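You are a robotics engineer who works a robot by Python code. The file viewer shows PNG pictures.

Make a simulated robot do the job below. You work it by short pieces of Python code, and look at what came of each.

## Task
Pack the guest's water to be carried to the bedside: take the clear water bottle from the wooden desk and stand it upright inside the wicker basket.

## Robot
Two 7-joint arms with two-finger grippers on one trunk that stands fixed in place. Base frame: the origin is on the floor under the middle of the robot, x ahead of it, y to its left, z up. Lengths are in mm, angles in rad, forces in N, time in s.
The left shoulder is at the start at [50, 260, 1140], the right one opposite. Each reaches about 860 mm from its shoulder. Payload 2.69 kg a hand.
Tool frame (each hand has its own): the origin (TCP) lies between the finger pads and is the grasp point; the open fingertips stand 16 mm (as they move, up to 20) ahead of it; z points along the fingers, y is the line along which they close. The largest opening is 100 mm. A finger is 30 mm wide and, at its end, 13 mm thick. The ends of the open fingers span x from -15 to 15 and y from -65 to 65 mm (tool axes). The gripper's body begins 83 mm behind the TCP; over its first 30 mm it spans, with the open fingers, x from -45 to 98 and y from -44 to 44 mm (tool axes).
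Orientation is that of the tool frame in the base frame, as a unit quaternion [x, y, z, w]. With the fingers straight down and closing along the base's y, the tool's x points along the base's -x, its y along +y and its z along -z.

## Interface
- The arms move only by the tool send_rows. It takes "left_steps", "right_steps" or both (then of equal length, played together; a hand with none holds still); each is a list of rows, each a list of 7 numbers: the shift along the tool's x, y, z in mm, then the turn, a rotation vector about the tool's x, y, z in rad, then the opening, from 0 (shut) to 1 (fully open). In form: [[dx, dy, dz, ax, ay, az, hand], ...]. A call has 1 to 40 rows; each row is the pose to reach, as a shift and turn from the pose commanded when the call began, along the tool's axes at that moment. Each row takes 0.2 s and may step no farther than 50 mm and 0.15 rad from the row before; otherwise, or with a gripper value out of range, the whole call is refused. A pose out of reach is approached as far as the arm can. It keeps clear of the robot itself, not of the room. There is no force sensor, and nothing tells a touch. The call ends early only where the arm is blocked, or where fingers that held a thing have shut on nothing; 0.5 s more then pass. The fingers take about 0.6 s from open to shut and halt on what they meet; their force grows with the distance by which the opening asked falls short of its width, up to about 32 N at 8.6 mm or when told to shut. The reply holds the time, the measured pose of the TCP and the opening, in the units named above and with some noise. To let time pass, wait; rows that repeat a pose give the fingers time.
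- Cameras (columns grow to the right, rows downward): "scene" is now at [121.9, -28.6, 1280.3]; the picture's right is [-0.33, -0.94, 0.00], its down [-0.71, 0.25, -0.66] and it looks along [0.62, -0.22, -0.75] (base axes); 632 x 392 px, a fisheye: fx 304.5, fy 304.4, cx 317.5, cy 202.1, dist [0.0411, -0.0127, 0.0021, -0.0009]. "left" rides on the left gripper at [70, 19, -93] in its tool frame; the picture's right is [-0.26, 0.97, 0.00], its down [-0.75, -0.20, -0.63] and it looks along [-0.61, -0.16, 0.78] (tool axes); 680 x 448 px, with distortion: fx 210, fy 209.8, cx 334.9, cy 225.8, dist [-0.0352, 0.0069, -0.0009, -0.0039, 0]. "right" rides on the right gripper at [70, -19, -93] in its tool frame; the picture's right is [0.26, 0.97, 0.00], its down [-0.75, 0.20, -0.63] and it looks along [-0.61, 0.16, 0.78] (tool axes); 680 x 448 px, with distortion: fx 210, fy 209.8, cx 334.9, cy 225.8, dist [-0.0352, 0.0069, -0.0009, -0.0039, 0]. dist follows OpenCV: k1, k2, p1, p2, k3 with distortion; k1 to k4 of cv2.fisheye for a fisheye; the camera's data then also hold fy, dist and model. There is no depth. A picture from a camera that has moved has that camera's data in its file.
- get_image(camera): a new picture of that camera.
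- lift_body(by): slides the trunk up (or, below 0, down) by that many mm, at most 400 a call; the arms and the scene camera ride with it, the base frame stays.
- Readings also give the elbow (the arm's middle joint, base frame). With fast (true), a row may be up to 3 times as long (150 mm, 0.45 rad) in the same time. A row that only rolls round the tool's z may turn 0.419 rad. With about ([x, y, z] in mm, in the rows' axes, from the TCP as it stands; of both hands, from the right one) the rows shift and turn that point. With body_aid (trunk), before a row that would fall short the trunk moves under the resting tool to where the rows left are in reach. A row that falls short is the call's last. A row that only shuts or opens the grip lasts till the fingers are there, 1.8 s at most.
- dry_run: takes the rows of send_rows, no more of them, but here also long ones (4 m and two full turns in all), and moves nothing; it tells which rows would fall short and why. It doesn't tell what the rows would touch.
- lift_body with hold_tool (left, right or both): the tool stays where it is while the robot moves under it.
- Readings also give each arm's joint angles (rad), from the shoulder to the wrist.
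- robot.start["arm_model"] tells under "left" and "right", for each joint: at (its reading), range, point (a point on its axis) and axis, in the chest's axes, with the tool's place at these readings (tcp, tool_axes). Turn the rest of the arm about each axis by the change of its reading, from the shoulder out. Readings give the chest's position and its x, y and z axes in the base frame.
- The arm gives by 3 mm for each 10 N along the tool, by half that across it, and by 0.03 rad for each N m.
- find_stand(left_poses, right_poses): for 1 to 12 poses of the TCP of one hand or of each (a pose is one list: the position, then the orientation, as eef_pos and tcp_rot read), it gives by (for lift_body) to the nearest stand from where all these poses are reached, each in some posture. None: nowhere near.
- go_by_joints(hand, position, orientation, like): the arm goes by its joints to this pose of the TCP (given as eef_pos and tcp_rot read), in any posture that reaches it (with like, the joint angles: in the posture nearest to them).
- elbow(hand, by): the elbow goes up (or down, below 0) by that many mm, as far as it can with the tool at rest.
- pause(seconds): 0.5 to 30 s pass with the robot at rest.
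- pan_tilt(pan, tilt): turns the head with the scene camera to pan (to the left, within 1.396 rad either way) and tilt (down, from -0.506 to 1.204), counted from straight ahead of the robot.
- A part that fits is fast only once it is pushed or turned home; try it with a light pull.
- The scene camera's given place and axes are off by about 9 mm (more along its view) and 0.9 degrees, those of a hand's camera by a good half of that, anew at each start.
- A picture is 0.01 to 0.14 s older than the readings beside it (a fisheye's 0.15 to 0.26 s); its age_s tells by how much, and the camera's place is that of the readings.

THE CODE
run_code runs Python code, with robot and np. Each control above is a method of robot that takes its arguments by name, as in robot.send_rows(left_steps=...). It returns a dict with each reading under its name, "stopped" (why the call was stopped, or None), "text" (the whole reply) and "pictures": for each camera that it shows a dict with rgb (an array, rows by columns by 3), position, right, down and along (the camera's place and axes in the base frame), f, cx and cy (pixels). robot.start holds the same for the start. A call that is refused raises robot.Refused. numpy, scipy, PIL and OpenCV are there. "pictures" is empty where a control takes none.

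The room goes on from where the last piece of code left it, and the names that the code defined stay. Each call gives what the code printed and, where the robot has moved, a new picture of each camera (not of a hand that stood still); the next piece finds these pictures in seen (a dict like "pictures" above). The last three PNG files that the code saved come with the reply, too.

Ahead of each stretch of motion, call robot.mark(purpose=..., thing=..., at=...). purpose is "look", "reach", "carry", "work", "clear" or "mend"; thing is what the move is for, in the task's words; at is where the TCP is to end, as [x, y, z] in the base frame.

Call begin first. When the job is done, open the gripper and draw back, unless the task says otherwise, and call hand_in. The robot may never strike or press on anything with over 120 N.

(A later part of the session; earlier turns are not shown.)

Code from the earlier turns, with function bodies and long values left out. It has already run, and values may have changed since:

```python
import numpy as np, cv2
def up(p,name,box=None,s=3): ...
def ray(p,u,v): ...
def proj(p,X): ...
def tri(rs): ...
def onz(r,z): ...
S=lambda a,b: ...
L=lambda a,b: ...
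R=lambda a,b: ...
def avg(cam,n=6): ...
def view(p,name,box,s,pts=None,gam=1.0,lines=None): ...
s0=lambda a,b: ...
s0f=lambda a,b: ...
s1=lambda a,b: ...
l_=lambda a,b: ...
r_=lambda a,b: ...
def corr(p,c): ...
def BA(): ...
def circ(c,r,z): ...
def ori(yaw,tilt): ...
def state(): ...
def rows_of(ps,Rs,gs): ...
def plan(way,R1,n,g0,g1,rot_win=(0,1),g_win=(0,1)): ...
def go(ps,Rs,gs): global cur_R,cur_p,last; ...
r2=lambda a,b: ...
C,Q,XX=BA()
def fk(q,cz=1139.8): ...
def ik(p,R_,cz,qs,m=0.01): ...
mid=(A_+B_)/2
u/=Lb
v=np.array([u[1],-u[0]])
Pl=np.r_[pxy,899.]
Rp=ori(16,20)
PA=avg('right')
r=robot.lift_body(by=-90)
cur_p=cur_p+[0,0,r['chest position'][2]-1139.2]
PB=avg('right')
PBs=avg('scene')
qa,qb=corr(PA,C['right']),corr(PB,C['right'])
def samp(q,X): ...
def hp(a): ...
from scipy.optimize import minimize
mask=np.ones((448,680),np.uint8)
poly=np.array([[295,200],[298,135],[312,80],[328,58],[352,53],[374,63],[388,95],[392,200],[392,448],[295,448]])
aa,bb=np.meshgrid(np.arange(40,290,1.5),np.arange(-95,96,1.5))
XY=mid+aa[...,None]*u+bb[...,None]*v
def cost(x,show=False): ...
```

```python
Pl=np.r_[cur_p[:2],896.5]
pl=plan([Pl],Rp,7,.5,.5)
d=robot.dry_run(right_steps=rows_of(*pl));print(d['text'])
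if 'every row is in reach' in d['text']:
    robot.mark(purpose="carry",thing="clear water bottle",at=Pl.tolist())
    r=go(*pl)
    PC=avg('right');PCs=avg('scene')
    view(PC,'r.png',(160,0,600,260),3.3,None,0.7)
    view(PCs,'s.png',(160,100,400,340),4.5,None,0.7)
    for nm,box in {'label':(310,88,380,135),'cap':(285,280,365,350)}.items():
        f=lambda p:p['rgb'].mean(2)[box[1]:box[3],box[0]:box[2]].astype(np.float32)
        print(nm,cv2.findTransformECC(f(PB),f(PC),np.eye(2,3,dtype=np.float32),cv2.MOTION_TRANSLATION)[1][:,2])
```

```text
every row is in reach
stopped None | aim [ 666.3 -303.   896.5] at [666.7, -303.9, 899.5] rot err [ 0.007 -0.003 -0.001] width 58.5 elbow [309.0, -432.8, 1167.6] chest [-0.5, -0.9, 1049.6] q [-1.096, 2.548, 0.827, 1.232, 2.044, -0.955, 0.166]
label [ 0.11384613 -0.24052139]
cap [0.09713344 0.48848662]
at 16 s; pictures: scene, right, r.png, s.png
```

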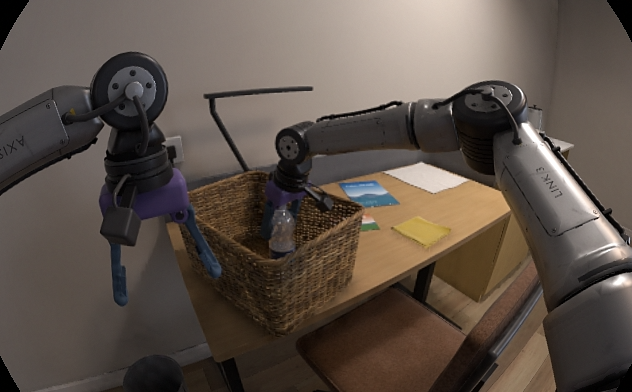

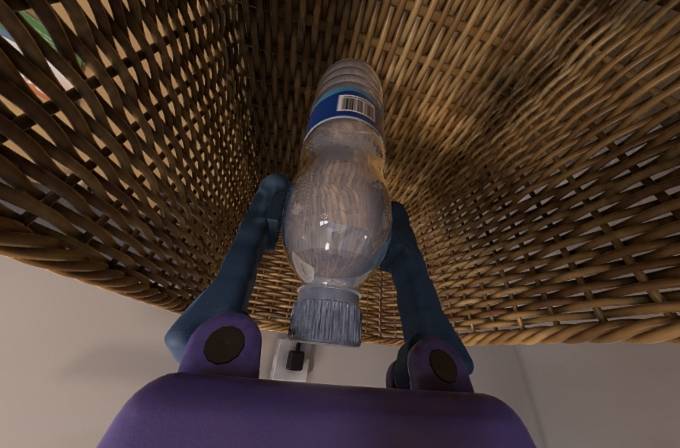

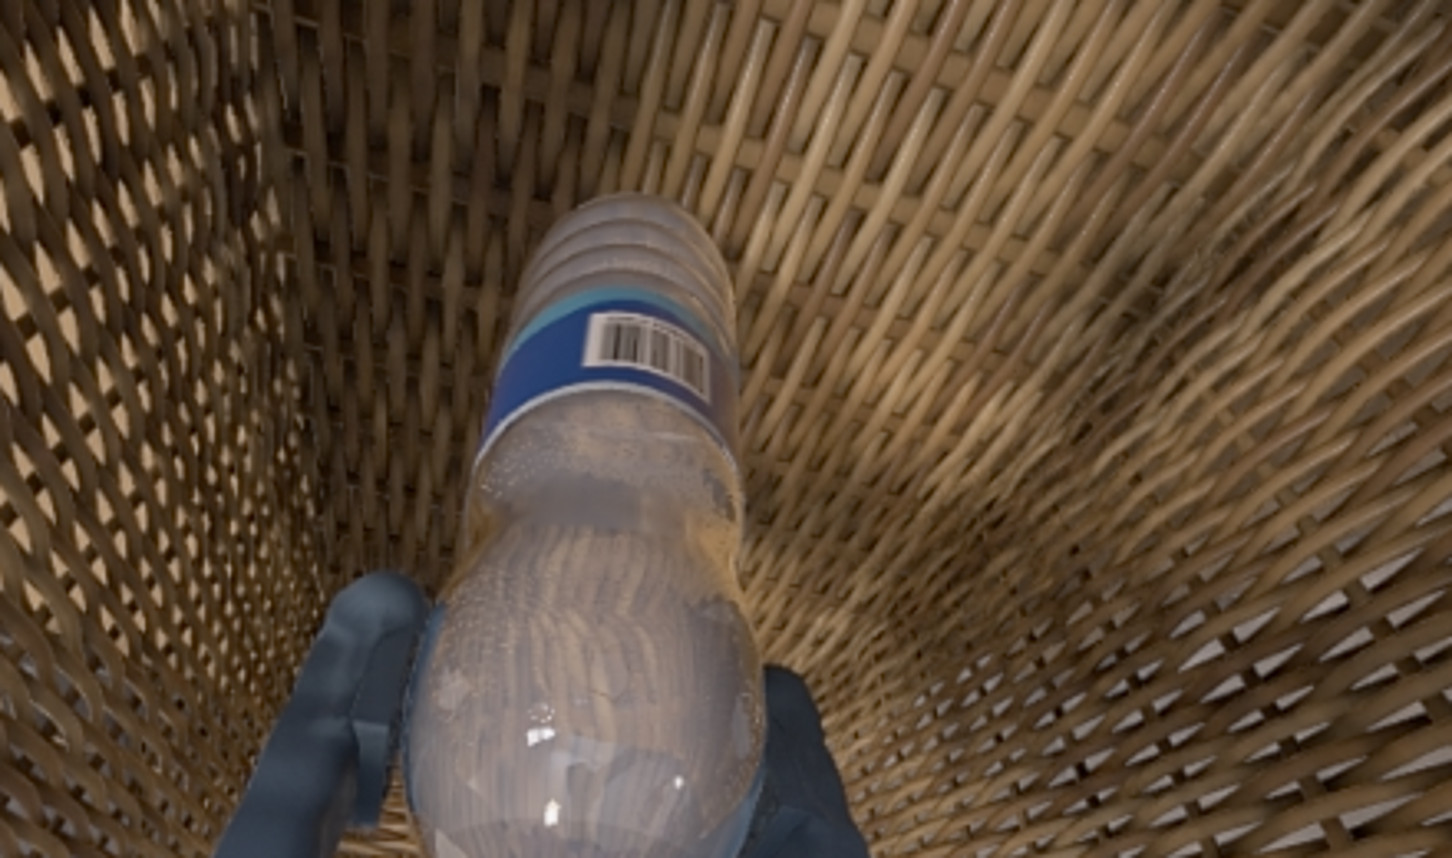

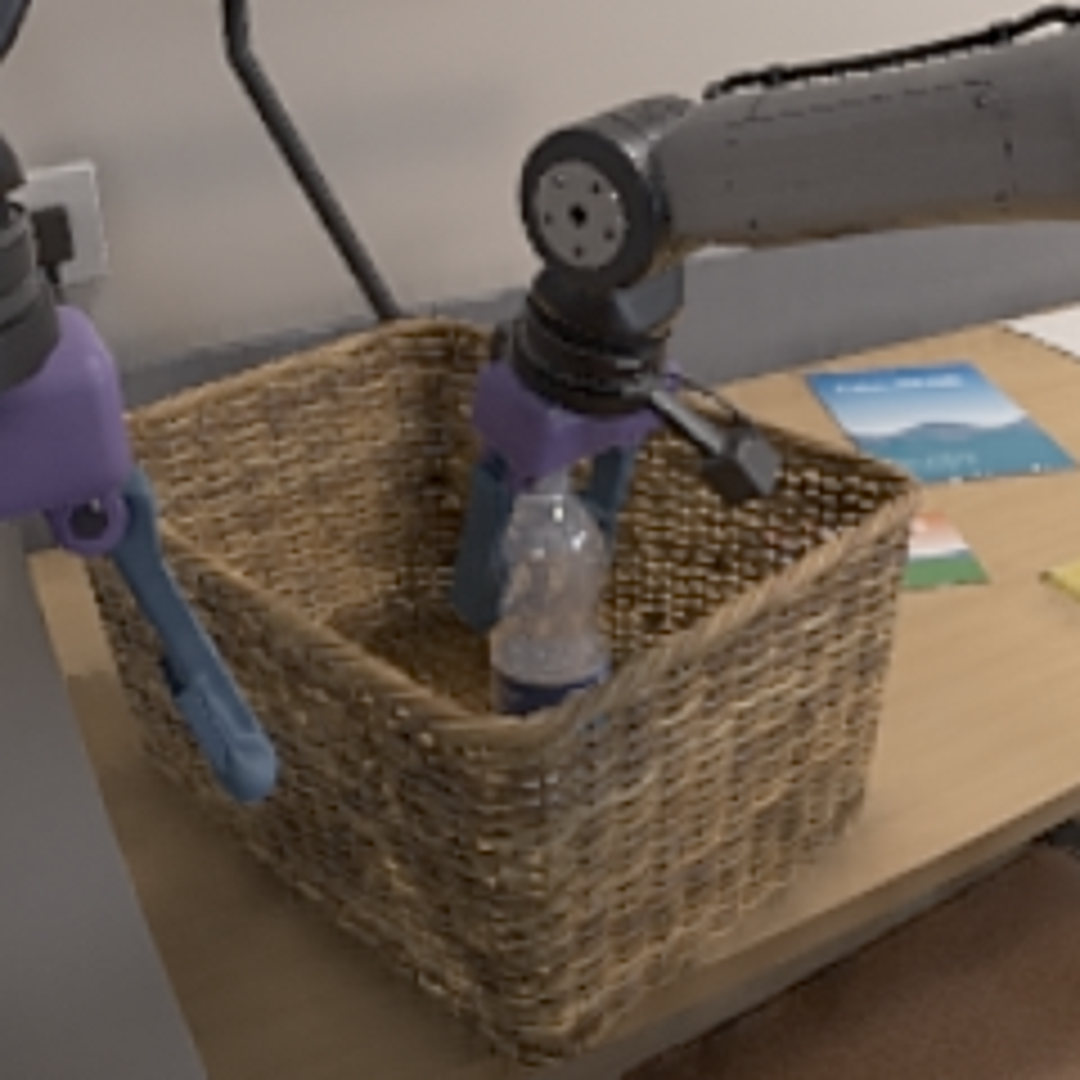

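```python
end=np.array([545,-355,1075.])
ps,Rs,gs=plan([cur_p+[-4,-1,55],cur_p+[-35,-12,125],end],Rp,11,.95,1,g_win=(.4,1))
ps=[cur_p.copy()]*2+list(ps);Rs=[Rp]*2+Rs;gs=[.68,.95]+list(gs)
d=robot.dry_run(right_steps=rows_of(ps,Rs,gs));print(d['text'])
if 'every row is in reach' in d['text']:
    robot.mark(purpose="clear",thing="clear water bottle",at=end.tolist())
    r=go(ps,Rs,gs)
    PE=avg('right');PEs=avg('scene')
    ln=[circ([666,-303.5],rr,z) for rr,z in [(15,960),(31,900),(30,763)]]
    view(corr(PE,C['right']),'r.png',(160,100,560,400),3.3,None,0.7,ln)
    view(corr(PEs,C['scene']),'s.png',(160,100,480,340),4,[XX[k] for k in ['A','B','C','D','cloth1','cloth2','bookFL']],0.7,ln)
```

```text
every row is in reach
stopped None | aim [ 545. -355. 1075.] at [543.6, -355.2, 1074.1] rot err [ 0.001 -0.008 -0.   ] width 98.5 elbow [185.1, -503.4, 1228.2] chest [-0.2, -1.0, 1049.4] q [-0.593, 2.264, 0.82, 1.557, 2.058, -1.316, 0.202]
at 19 s; pictures: scene, right, r.png, s.png
```

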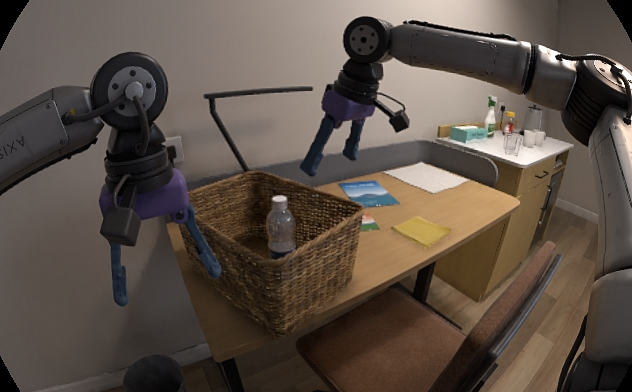

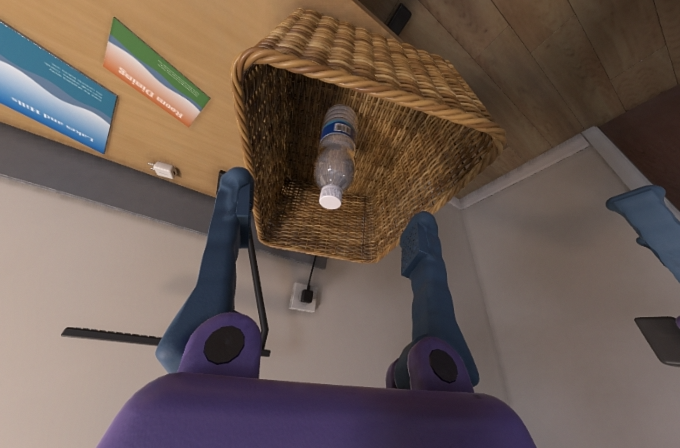

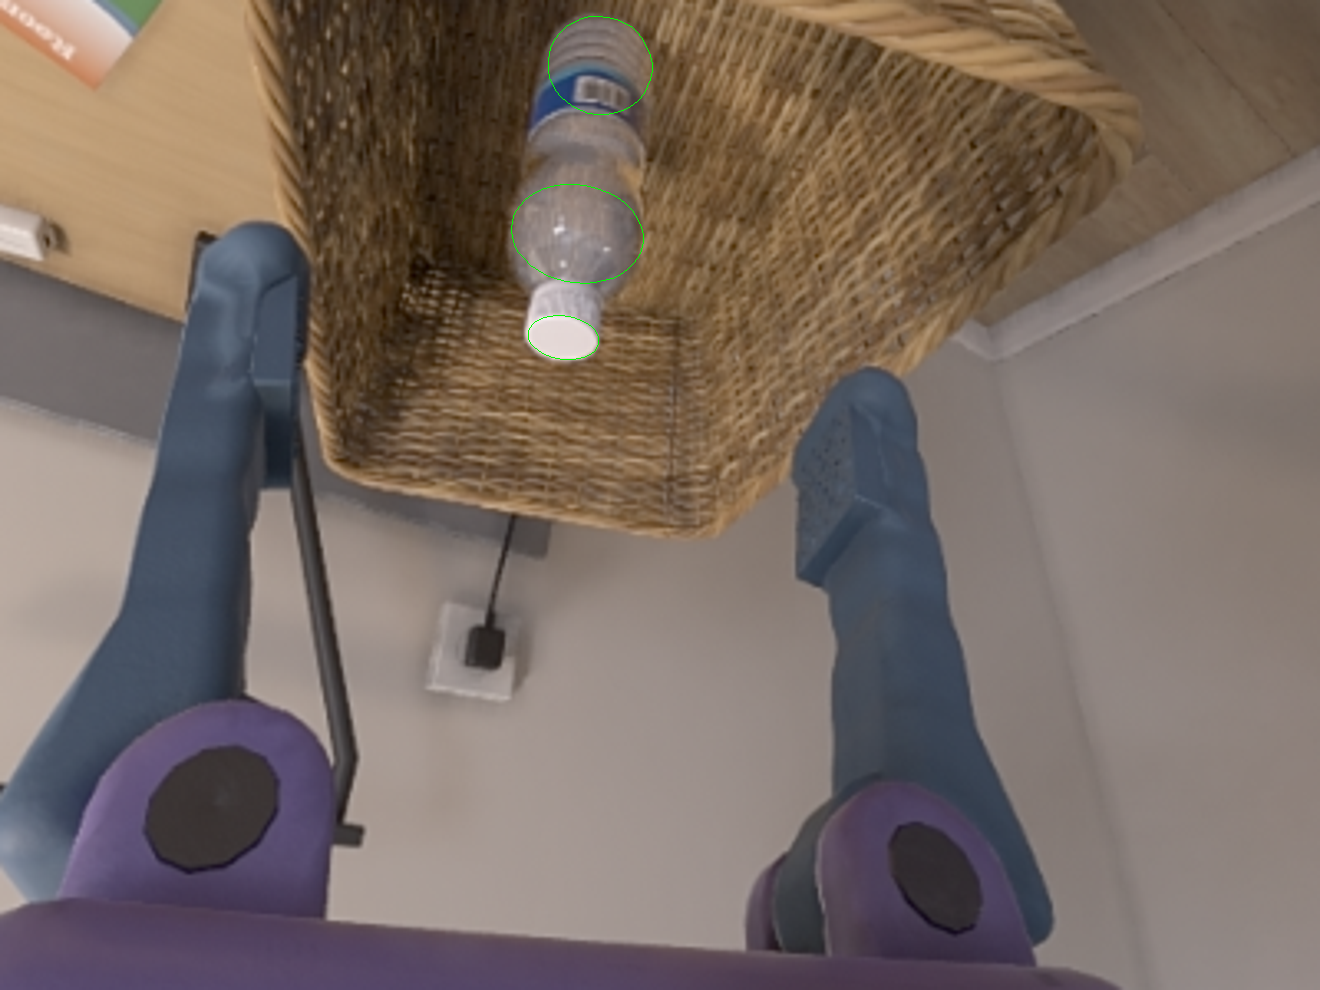

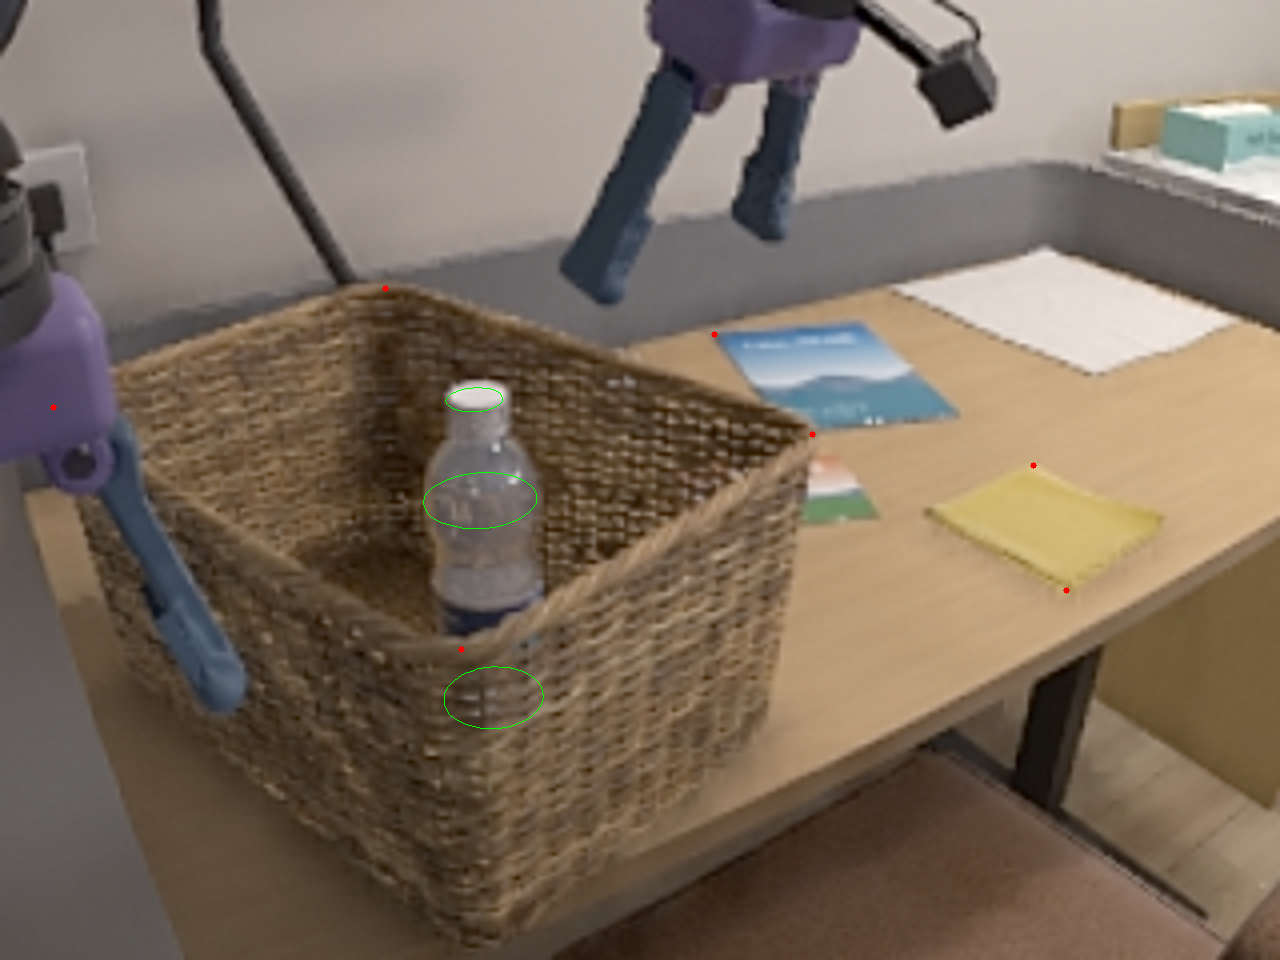

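Request:
hand_in()

```text
Handed in.
```

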